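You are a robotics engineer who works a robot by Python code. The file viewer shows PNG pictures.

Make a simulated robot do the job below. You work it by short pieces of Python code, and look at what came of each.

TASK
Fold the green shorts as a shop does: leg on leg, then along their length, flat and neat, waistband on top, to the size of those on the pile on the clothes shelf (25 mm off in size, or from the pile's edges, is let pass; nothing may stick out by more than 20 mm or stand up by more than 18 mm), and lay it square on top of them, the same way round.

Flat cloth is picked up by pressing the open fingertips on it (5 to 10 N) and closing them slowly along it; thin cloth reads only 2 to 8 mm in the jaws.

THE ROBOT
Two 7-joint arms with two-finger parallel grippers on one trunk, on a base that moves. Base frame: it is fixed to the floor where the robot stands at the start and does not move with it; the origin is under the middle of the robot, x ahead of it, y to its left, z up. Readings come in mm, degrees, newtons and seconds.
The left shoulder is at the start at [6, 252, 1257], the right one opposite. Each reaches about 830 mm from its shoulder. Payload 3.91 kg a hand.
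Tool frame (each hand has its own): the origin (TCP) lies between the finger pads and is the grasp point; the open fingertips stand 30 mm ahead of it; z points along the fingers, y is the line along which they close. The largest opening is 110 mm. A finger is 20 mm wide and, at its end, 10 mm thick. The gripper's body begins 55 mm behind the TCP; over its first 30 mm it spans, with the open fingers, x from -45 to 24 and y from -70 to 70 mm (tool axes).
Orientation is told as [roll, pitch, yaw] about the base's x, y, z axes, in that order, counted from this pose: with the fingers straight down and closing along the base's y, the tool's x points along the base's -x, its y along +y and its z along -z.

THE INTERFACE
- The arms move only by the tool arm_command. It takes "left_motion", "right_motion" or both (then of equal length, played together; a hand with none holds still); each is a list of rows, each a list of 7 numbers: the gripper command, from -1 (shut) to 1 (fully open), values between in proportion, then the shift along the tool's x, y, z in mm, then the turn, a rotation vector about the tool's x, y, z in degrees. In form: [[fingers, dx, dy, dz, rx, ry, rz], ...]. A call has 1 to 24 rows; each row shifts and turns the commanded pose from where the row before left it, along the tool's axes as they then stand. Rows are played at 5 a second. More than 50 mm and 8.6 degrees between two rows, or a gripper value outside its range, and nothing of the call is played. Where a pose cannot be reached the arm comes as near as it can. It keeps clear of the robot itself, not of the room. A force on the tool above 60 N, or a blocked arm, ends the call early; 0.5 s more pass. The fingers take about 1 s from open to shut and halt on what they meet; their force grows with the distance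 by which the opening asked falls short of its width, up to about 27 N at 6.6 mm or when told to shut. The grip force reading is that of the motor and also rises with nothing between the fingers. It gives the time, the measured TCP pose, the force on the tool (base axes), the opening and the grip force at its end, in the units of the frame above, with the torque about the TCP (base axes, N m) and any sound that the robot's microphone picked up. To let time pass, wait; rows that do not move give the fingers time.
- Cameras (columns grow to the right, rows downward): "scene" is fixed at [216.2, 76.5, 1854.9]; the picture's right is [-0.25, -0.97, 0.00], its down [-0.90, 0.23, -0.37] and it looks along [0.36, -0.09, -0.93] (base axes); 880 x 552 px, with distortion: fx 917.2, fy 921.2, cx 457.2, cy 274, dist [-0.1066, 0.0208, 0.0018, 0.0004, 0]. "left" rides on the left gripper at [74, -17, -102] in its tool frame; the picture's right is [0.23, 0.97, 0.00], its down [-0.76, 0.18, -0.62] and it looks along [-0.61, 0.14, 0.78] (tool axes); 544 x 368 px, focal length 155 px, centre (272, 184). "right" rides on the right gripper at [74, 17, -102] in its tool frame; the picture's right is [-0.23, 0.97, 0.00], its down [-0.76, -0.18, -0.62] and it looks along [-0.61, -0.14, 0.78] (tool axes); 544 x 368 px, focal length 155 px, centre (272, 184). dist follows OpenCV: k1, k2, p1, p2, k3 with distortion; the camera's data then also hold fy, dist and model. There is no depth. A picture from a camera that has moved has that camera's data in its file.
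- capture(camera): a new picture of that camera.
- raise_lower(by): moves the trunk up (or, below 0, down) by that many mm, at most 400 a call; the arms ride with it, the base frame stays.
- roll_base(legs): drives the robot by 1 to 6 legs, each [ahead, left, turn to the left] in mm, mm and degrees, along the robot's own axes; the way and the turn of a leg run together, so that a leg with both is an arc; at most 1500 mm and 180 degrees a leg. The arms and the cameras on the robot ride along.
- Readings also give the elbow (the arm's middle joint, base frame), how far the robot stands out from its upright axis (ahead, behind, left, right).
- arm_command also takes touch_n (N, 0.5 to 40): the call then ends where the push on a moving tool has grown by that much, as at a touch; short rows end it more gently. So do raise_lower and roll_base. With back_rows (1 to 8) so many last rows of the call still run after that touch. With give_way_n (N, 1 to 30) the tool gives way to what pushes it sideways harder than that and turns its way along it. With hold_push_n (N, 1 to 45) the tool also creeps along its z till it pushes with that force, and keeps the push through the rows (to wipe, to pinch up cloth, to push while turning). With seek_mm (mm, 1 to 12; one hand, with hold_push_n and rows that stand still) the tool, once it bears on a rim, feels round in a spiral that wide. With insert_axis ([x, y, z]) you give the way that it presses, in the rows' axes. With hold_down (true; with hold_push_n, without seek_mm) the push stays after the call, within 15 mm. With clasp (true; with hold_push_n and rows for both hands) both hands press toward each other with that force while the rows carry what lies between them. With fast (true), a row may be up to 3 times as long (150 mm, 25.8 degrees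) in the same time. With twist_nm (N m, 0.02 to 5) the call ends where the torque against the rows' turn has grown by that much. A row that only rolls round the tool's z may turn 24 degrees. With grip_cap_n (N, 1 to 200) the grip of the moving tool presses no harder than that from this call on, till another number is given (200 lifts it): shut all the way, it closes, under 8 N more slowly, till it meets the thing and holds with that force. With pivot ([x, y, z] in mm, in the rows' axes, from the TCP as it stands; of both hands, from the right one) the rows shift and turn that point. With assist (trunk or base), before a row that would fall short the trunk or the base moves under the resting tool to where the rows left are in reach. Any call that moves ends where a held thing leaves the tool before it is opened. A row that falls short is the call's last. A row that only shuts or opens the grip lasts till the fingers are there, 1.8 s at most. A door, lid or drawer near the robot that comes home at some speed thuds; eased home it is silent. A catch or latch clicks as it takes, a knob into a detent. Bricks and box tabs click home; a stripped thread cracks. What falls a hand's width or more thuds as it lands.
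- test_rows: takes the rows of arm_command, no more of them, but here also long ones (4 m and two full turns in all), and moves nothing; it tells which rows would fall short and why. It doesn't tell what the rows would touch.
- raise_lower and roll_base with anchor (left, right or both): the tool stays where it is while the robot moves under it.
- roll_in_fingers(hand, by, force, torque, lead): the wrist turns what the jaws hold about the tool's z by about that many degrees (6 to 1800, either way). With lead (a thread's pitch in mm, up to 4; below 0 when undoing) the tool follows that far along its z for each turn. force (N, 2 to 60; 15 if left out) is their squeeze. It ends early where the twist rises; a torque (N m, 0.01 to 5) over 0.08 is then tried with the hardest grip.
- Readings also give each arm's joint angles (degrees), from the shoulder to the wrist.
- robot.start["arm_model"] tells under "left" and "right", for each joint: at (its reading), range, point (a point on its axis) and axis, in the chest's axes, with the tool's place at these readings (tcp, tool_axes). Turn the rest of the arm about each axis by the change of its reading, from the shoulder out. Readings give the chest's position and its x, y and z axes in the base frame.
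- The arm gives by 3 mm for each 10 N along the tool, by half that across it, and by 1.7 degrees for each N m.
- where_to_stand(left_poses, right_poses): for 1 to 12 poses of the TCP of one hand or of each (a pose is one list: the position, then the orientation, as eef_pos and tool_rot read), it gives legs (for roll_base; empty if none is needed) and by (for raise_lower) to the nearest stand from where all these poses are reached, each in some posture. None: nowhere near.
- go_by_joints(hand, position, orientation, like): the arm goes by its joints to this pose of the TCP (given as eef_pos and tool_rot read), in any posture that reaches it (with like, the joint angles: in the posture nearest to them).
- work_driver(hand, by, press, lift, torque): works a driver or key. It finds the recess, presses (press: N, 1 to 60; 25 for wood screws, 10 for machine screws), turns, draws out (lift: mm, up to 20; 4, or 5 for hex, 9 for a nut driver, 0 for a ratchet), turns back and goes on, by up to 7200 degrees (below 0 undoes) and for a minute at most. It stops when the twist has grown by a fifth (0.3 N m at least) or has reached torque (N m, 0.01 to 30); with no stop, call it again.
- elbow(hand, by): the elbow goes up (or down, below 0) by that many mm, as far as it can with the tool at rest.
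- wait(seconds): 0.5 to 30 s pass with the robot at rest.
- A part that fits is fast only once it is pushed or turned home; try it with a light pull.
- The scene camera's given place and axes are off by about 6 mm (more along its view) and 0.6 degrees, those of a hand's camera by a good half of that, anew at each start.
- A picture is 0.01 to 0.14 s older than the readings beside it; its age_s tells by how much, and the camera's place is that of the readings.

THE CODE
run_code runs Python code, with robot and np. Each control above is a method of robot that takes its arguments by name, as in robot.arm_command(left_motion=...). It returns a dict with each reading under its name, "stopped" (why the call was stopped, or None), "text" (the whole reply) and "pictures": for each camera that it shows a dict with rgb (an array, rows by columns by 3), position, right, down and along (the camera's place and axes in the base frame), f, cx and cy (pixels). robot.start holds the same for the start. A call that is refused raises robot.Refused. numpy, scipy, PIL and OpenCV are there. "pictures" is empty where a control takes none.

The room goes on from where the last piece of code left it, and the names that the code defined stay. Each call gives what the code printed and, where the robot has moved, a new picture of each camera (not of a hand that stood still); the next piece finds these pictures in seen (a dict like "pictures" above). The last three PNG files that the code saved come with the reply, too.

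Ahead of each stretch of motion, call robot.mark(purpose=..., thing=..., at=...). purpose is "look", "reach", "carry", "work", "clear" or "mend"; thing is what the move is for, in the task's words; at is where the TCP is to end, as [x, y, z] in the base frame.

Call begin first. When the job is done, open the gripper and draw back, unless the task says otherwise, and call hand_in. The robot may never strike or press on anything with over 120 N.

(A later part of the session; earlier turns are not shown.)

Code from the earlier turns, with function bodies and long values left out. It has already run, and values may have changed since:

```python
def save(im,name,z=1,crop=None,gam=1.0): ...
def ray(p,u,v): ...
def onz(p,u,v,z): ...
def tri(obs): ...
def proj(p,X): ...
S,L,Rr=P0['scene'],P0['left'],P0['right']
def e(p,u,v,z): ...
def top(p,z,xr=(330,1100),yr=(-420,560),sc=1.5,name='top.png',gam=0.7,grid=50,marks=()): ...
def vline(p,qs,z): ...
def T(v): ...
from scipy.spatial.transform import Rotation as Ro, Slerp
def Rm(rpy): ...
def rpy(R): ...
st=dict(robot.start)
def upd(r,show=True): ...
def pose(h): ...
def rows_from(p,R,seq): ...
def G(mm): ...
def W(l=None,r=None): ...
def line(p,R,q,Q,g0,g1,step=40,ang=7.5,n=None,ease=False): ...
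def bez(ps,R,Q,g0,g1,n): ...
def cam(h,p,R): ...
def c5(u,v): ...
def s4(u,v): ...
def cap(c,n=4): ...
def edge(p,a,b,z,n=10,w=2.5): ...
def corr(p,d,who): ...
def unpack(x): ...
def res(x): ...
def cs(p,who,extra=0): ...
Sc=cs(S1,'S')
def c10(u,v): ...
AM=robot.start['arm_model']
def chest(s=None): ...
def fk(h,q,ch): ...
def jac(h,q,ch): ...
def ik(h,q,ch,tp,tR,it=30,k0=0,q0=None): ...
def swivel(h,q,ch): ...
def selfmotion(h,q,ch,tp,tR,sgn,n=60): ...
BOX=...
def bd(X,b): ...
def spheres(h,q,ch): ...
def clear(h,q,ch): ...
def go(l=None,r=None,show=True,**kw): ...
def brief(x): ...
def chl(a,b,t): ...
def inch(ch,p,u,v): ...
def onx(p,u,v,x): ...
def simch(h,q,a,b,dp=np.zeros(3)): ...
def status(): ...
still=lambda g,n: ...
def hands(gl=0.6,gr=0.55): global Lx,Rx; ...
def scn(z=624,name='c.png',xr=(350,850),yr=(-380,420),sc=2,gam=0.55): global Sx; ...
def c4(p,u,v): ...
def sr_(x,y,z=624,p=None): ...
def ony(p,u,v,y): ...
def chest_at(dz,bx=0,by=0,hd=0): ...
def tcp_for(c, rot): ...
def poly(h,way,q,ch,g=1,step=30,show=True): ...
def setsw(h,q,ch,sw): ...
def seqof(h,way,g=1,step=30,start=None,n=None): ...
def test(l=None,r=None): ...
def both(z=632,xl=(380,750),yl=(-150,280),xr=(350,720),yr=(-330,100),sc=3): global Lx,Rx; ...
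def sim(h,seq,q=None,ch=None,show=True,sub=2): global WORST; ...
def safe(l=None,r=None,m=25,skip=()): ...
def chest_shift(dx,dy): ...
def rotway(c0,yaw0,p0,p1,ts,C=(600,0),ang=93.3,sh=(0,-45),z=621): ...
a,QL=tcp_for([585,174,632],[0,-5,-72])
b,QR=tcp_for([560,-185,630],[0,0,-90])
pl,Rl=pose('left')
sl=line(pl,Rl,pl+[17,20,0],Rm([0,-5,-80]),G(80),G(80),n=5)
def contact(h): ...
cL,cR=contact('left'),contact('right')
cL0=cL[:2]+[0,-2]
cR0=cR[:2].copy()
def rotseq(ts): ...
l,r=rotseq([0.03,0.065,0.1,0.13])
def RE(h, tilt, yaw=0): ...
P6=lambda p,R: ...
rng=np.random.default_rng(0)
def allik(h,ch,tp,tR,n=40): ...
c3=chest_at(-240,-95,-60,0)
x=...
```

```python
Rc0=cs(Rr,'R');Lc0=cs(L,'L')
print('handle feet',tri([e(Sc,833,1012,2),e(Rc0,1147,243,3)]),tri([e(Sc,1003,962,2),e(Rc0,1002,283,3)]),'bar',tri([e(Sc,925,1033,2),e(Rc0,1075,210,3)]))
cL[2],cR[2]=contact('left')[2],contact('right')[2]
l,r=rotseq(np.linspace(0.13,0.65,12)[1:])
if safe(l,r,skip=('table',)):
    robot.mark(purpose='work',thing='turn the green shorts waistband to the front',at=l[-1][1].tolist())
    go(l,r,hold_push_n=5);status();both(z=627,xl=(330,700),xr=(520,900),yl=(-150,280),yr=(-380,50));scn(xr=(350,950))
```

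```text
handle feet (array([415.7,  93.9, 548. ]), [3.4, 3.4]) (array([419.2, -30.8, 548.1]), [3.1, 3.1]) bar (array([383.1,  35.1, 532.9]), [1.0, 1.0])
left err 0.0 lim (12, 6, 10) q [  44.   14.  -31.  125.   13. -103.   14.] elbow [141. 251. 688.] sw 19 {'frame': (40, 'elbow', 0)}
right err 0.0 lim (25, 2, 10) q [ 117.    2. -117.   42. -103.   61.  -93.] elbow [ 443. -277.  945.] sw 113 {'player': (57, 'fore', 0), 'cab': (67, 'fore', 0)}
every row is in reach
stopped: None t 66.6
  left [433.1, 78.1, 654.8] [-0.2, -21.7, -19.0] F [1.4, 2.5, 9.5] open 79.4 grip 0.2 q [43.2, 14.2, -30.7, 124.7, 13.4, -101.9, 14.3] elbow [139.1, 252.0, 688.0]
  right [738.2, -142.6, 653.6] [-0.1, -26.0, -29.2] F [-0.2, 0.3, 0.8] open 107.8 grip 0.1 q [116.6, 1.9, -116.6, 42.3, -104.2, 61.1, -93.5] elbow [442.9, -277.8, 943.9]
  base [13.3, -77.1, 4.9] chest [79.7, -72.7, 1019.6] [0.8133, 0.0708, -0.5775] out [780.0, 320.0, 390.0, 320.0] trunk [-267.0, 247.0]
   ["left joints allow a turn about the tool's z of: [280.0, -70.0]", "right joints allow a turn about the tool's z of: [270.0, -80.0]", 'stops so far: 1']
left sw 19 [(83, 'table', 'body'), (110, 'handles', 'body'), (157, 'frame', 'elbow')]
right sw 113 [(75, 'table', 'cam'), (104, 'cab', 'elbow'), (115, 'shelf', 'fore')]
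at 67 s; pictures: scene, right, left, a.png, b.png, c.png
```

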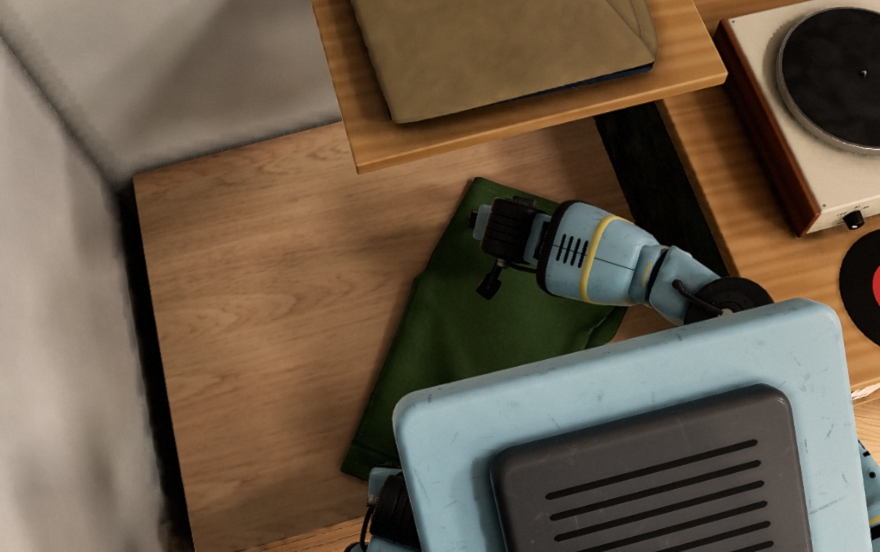

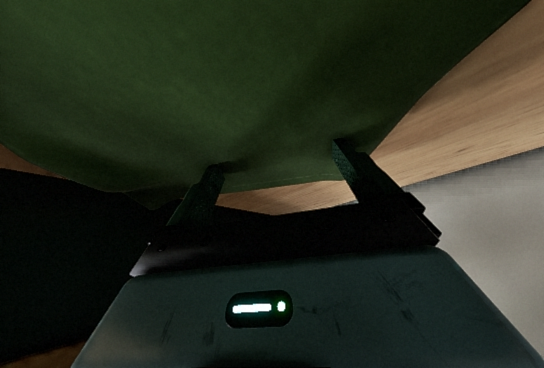

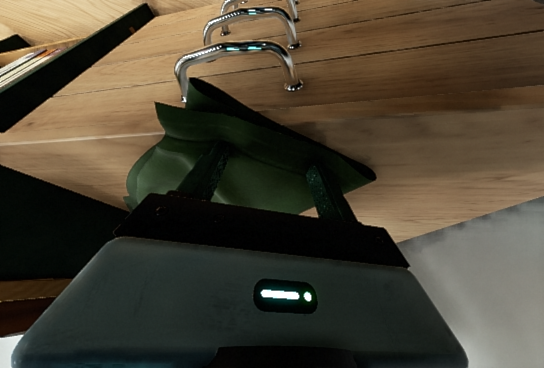

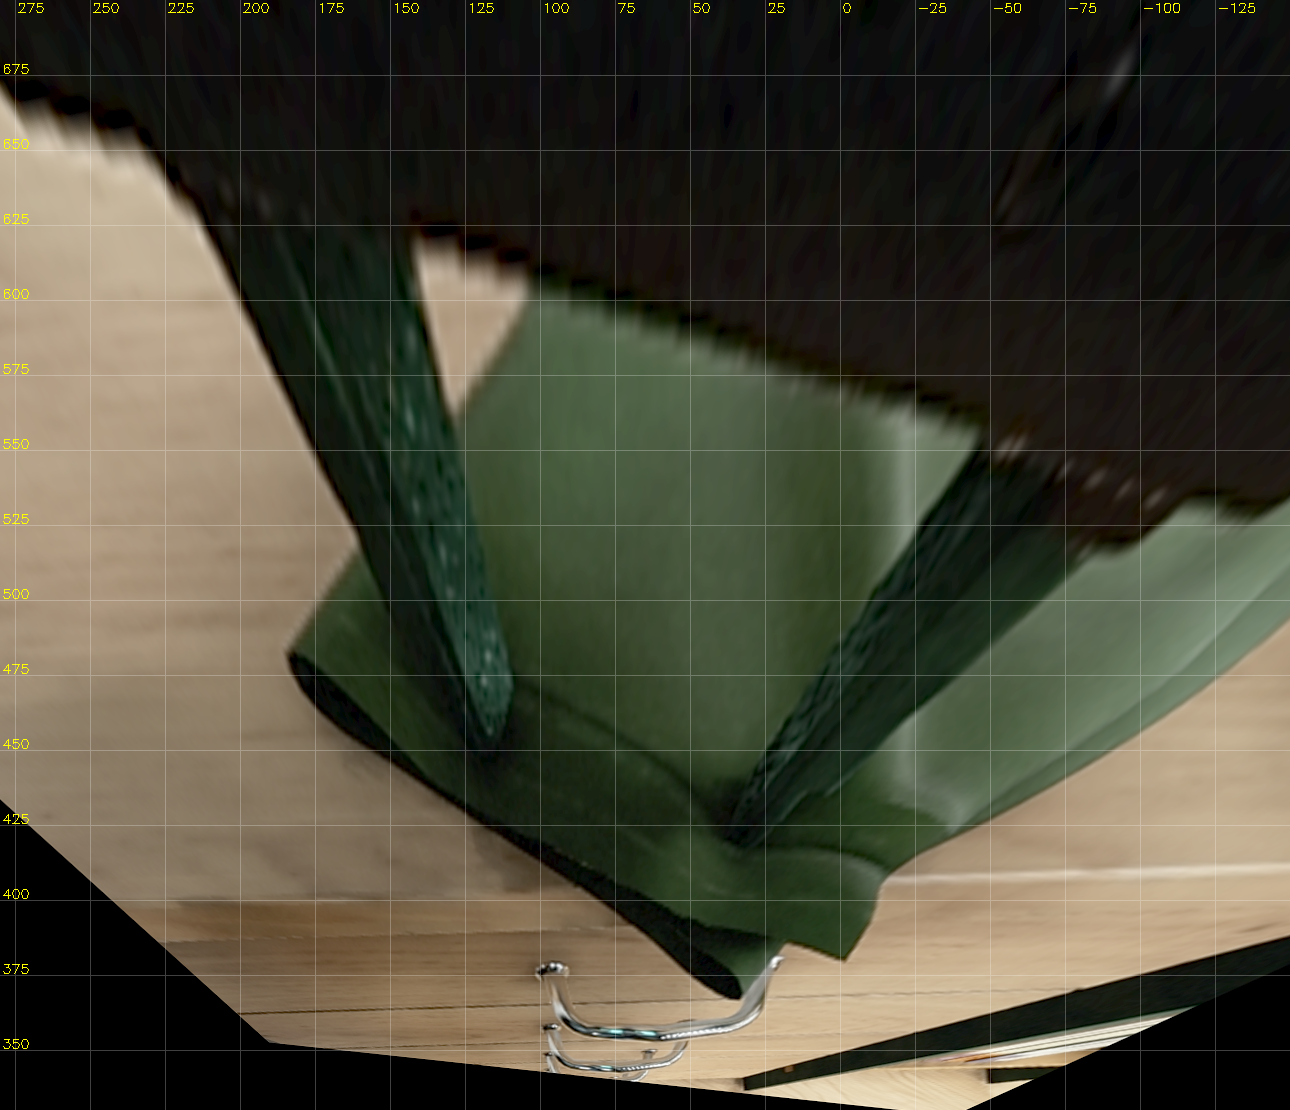

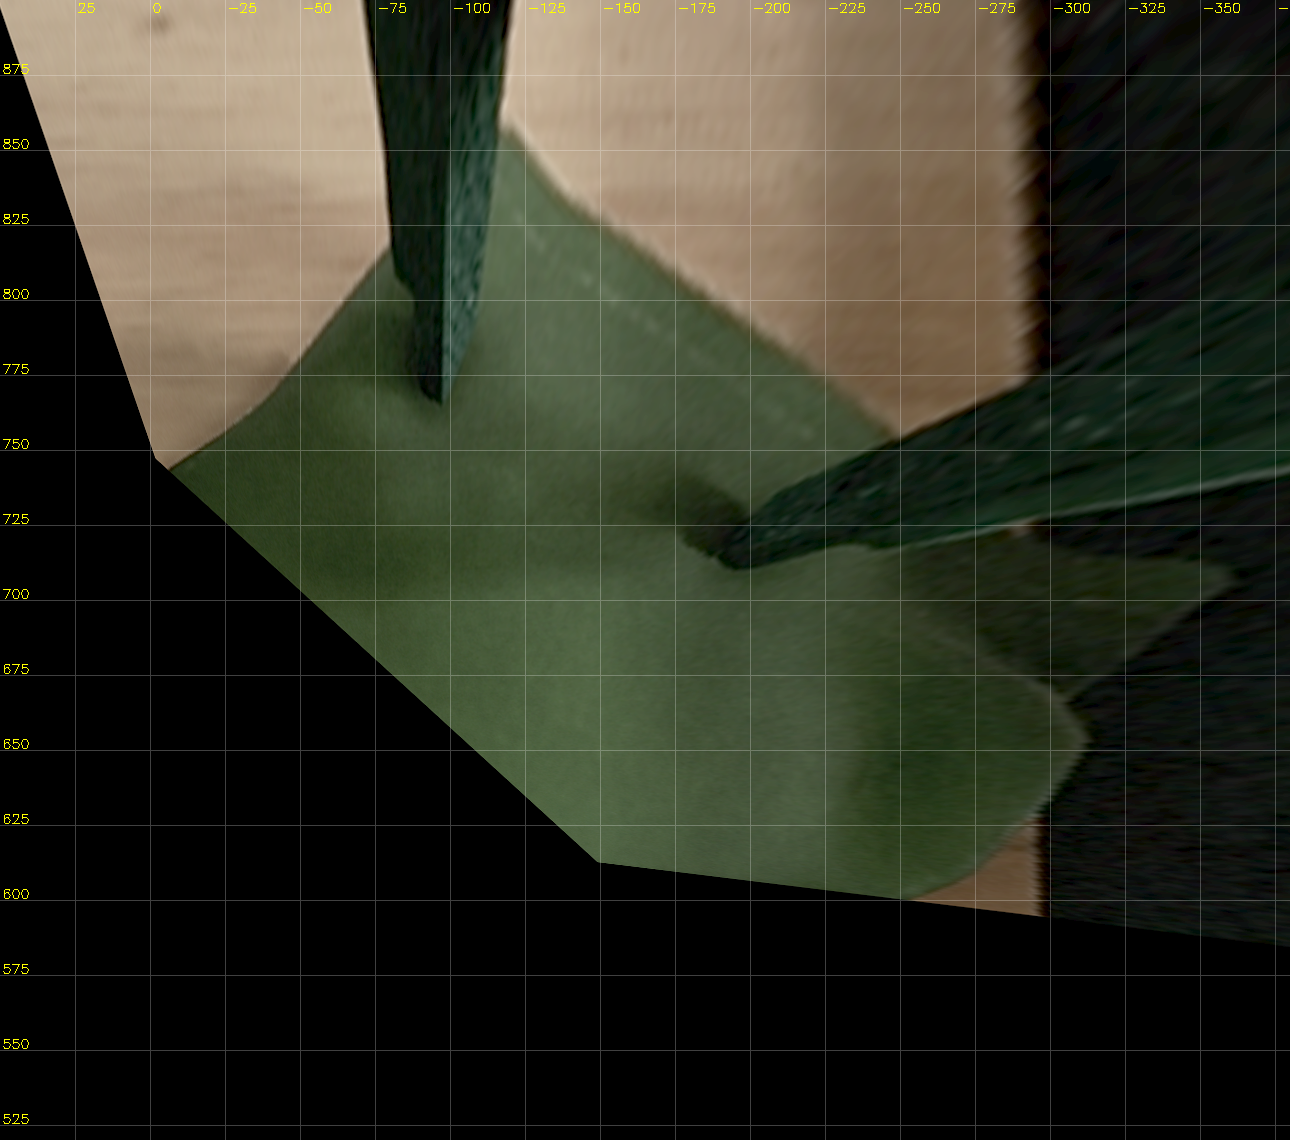

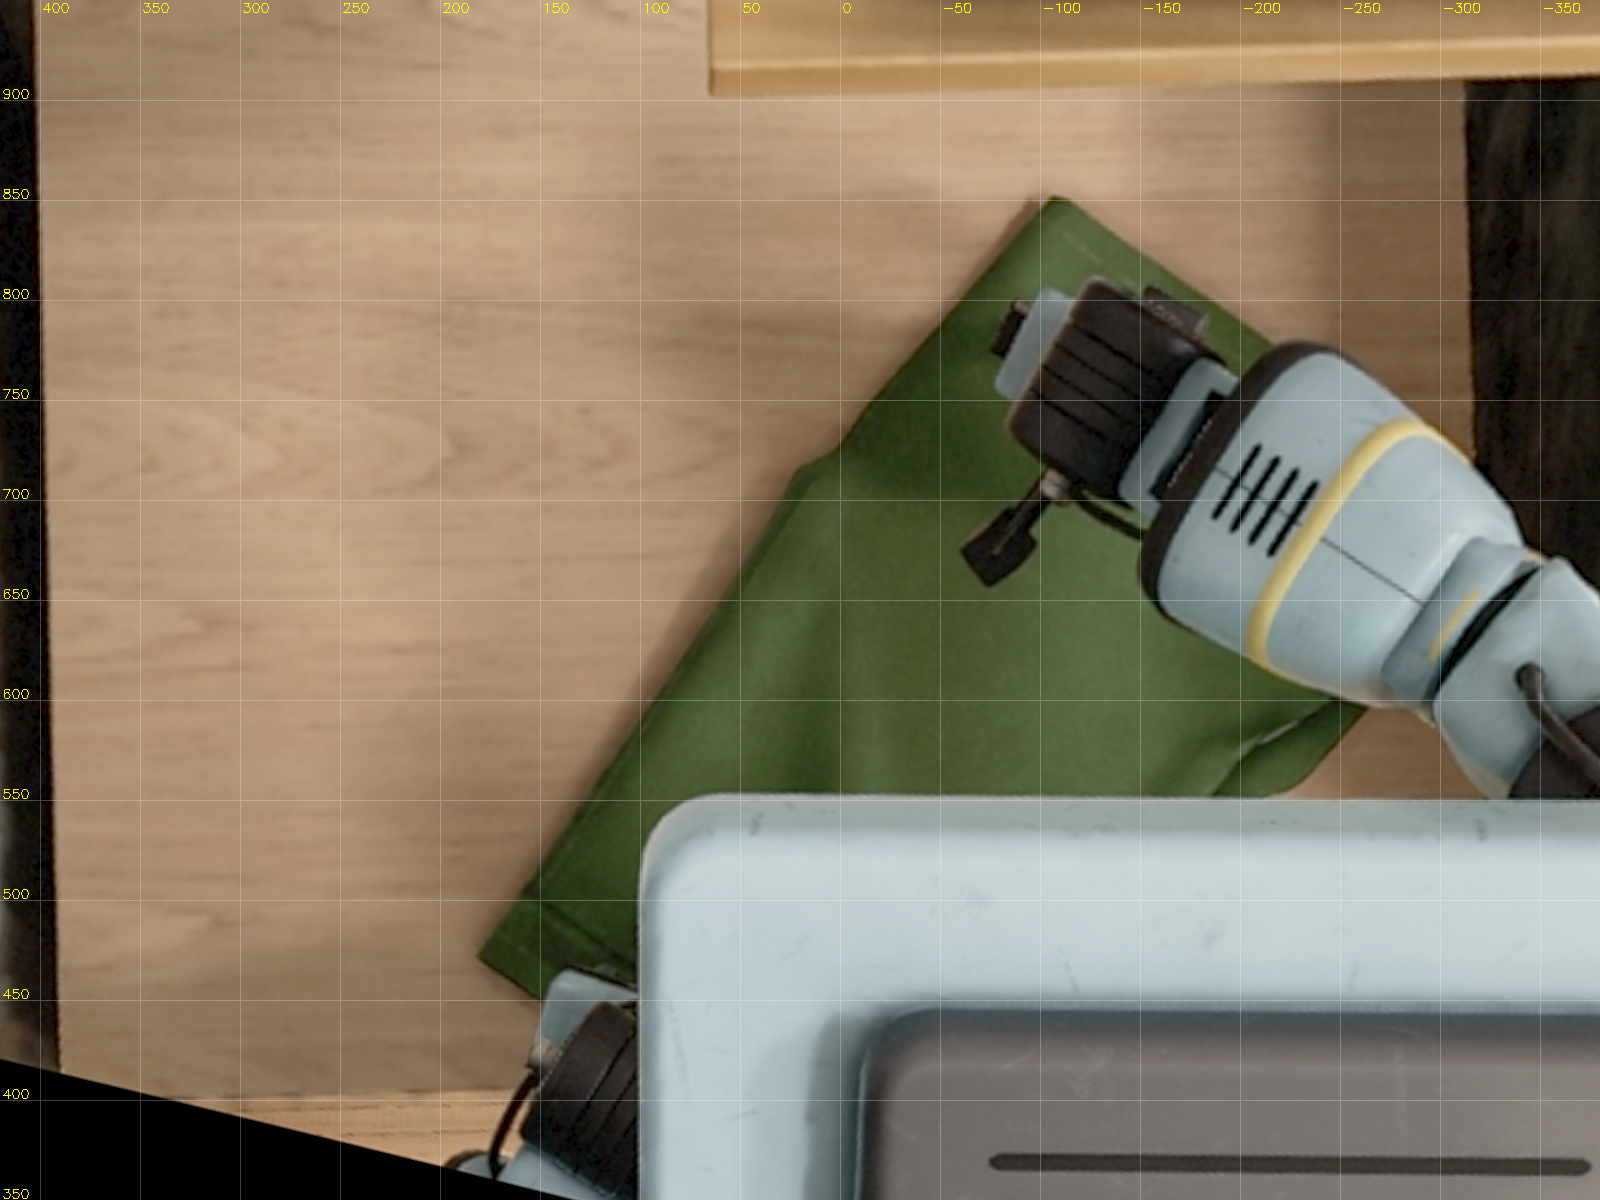

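```python
BOX['handles']=([375,-45,0],[410,100,556])
def rotseq2(ts):
    l=[];r=[]
    for t in ts:
        ex_=np.array([16*((t-.65)/.35),0,0])
        w=rotway(cL0,-79.7,-5,-30,[t],z=624.3)[0];l.append((G(80),*tcp_for(w[0]+ex_,w[1])))
        w=rotway(cR0,-90,0,-40,[t],z=620.3)[0];r.append((1,*tcp_for(w[0]+ex_,w[1])))
    return l,r
l,r=rotseq2(np.r_[.65,.65,np.linspace(0.65,1,9)[1:]])
print(l[-1][1],r[-1][1])
if safe(l,r,skip=('table',)):
    robot.mark(purpose='work',thing='turn the green shorts waistband to the front',at=l[-1][1].tolist())
    go(l,r,hold_push_n=5);status();both(z=627,xl=(330,700),xr=(560,930),yl=(-280,150),yr=(-330,100));scn(xr=(350,950))
```

```text
[419.13571392 -55.15741332 655.28076211] [791.76168705 -74.63615877 649.70920939]
left err 0.0 lim (12, 6, 0) q [  40.   -8.  -49.  112.  -27. -103.   48.] elbow [129. 117. 684.] sw -1 {}
right err 0.0 lim (16, 2, 8) q [ 110.   -7. -117.   24. -108.   37. -124.] elbow [ 422. -226.  910.] sw 112 {'table': (42, 'cam', 9)}
every row is in reach
stopped: None t 69.4
  left [418.8, -55.8, 655.3] [0.0, -30.0, 13.5] F [-0.9, 2.7, 9.7] open 79.4 grip 0.0 q [39.9, -8.3, -49.1, 112.2, -27.7, -102.8, 47.2] elbow [126.0, 114.0, 685.0]
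  right [792.1, -74.5, 650.6] [0.0, -40.4, 3.4] F [0.0, -0.3, 2.3] open 107.8 grip 0.1 q [110.5, -7.0, -117.3, 24.6, -109.1, 36.4, -123.0] elbow [424.1, -227.9, 911.0]
  base [13.3, -77.1, 4.9] chest [79.6, -72.5, 1019.8] [0.8134, 0.0708, -0.5773] out [810.0, 320.0, 310.0, 310.0] trunk [-267.0, 247.0]
   ["left joints allow a turn about the tool's z of: [310.0, -10.0]", "right joints allow a turn about the tool's z of: [300.0, -50.0]", 'stops so far: 1']
left sw -2 [(80, 'table', 'body'), (139, 'handles', 'body'), (230, 'cab', 'body')]
right sw 112 [(43, 'table', 'cam'), (111, 'cab', 'elbow'), (144, 'shelf', 'fore')]
at 69 s; pictures: scene, right, left, a.png, b.png, c.png
```

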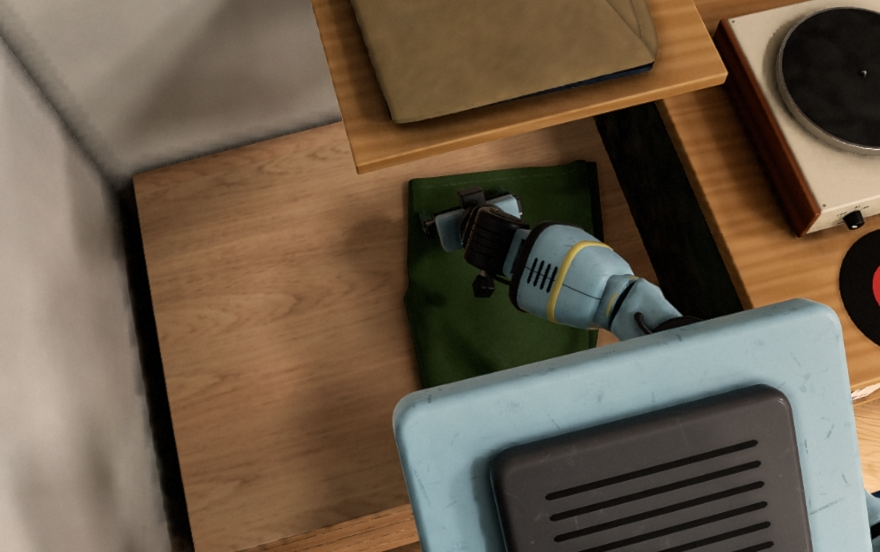

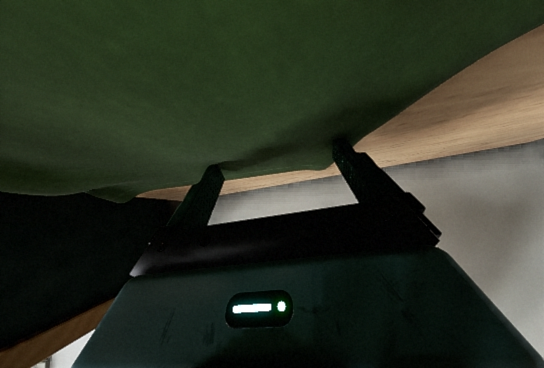

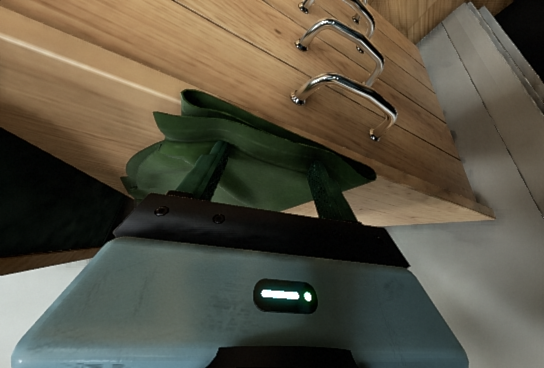

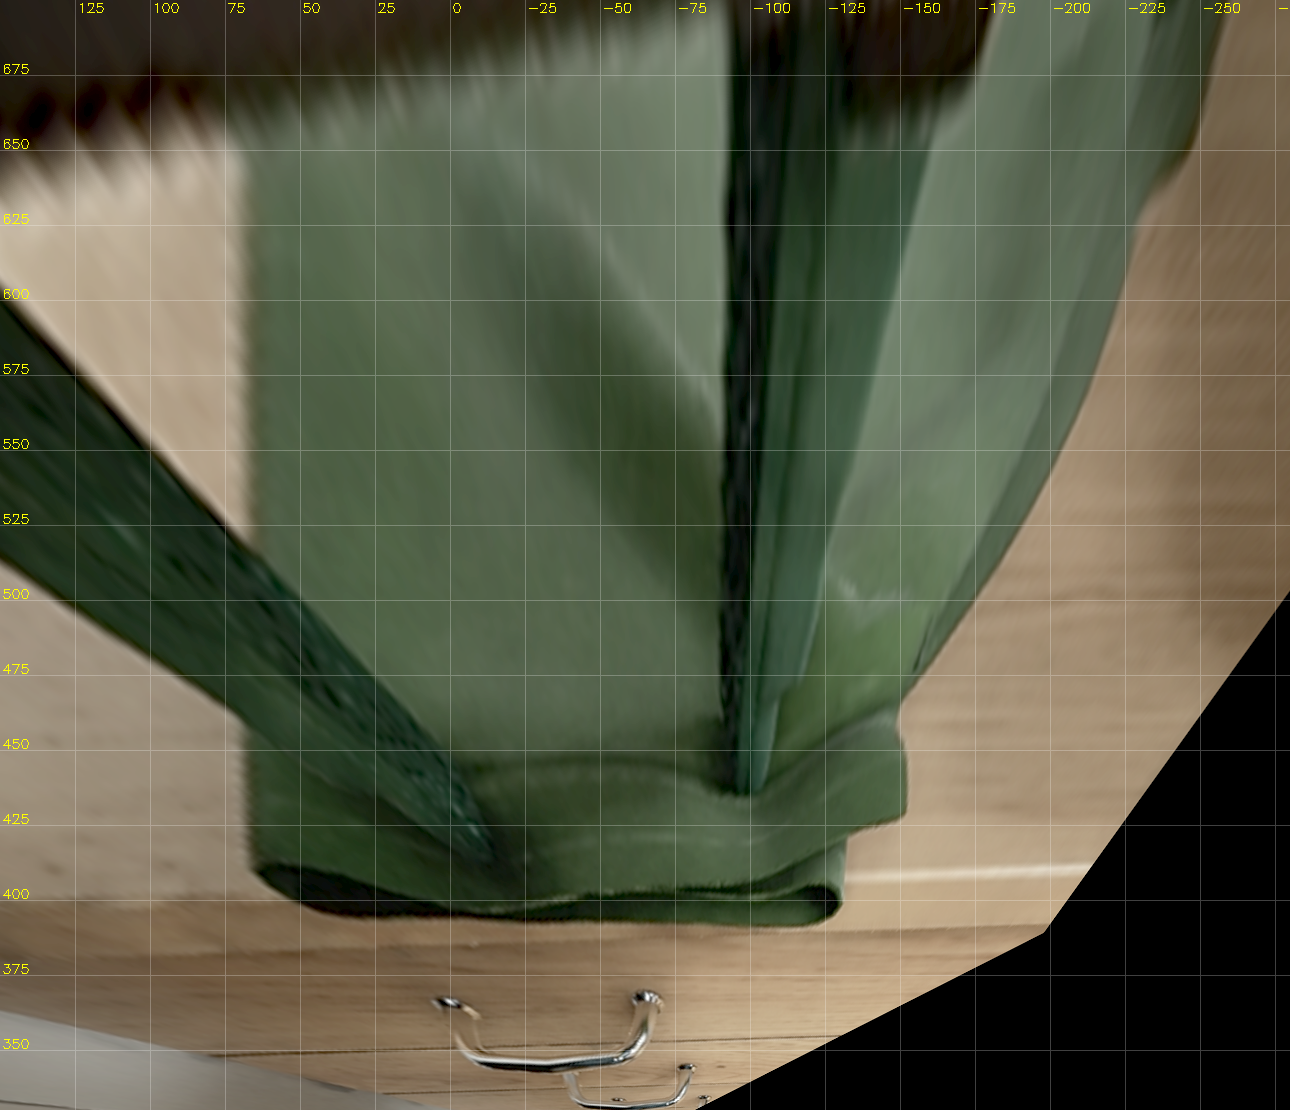

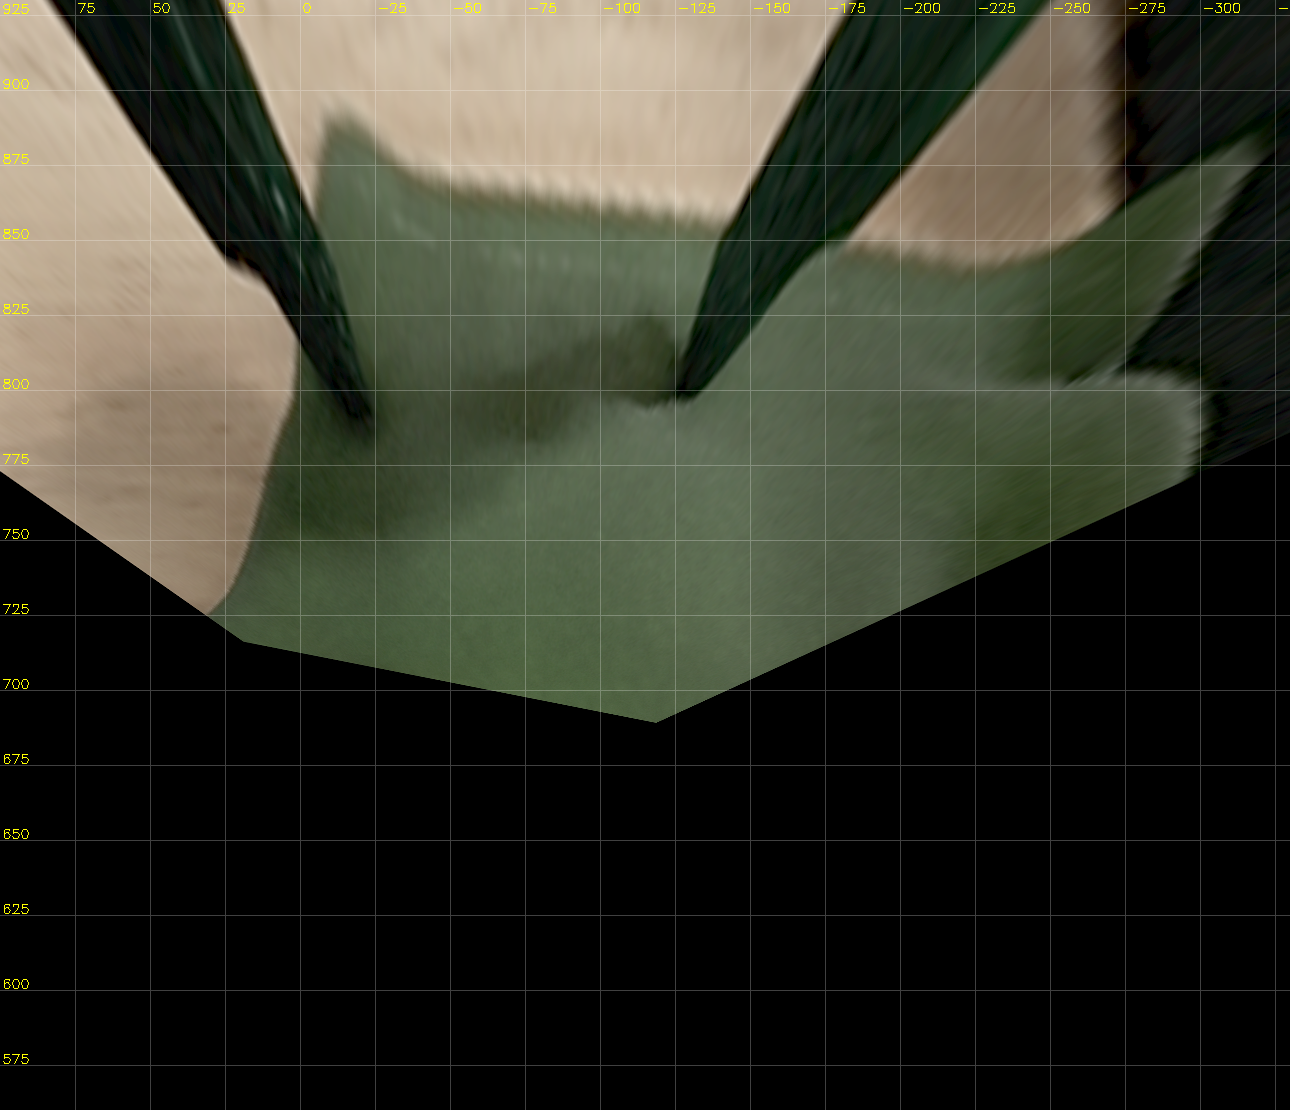

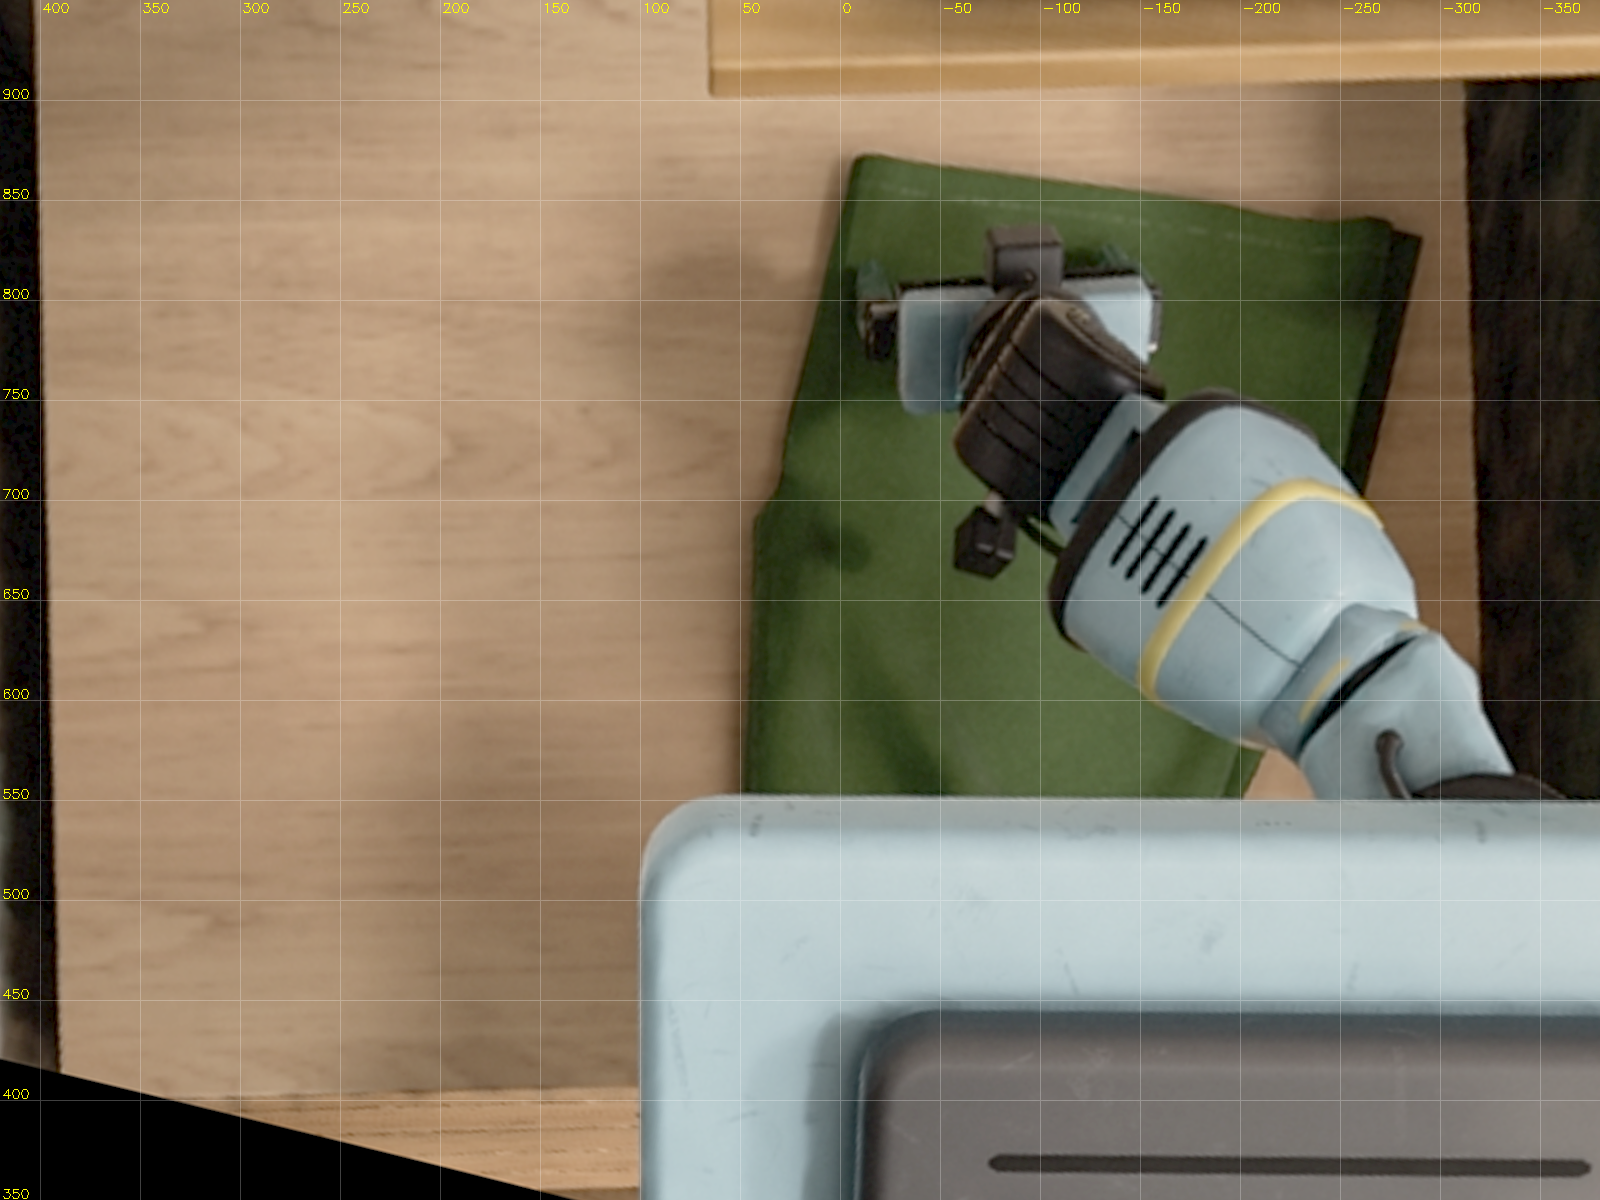

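```python
pl,Rl=pose('left');pr,Rr_=pose('right')
a,QL=tcp_for([472,-38,630],[0,-28,1])
sl=bez([pl,pl+[0,0,40],a+[0,0,40],a],Rl,QL,G(80),1,7)
b=np.array([600,-235,790.]);QR=Rm([0,-25,15])
sr=bez([pr,pr+[-10,-10,100],b],Rr_,QR,1,G(55),7)
if safe(sl,sr,skip=('table',)):
    robot.mark(purpose='reach',thing='waistband of the green shorts',at=a.tolist())
    go(sl,sr,show=False)
    pl,Rl=pose('left')
    sl=[(1,pl-[0,0,3.5],Rl),(1,pl-[0,0,5],Rl),(1,pl-[0,0,5],Rl)]+line(pl-[0,0,5],Rl,pl+[-24,0,-5],Rl,1,1,n=4)
    robot.mark(purpose='work',thing='draw the waistband over the front edge',at=sl[-1][1].tolist())
    go(sl,hold_push_n=6,insert_axis=[0.47,0,0.88]);status();both(z=625,xl=(330,700),xr=(500,930),yl=(-280,150),yr=(-330,100));scn(xr=(350,950))
```

```text
left err 0.0 lim (8, 6, 2) q [  46.   -6.  -42.  110.  -14. -100.   34.] elbow [163. 134. 690.] sw 3 {}
right err 0.0 lim (24, 3, 6) q [ 145.   43. -123.  111. -108.   54. -115.] elbow [ 387. -507. 1080.] sw 113 {}
every row is in reach
stopped: None t 74.0
  left [444.0, -38.9, 654.2] [0.0, -28.4, 1.5] F [2.6, -0.2, 5.6] open 109.9 grip 0.1 q [43.0, -4.6, -44.3, 113.4, -16.4, -99.8, 35.3] elbow [143.9, 138.0, 683.0]
  right [601.8, -235.3, 789.3] [0.0, -25.1, 14.9] F [0.6, 0.1, 0.2] open 54.6 grip 0.2 q [144.3, 42.8, -122.6, 110.7, -107.8, 54.0, -115.1] elbow [388.1, -506.9, 1077.1]
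  base [13.3, -77.1, 4.9] chest [80.3, -72.7, 1019.2] [0.8128, 0.0708, -0.5782] out [600.0, 320.0, 320.0, 540.0] trunk [-267.0, 247.0]
   ["left joints allow a turn about the tool's z of: [310.0, -20.0]", 'stops so far: 1']
left sw 2 [(78, 'table', 'body'), (139, 'handles', 'body'), (247, 'frame', 'elbow')]
right sw 113 [(70, 'cab', 'body'), (93, 'player', 'fore'), (123, 'shelf', 'wrist')]
at 74 s; pictures: scene, right, left, a.png, b.png, c.png
```

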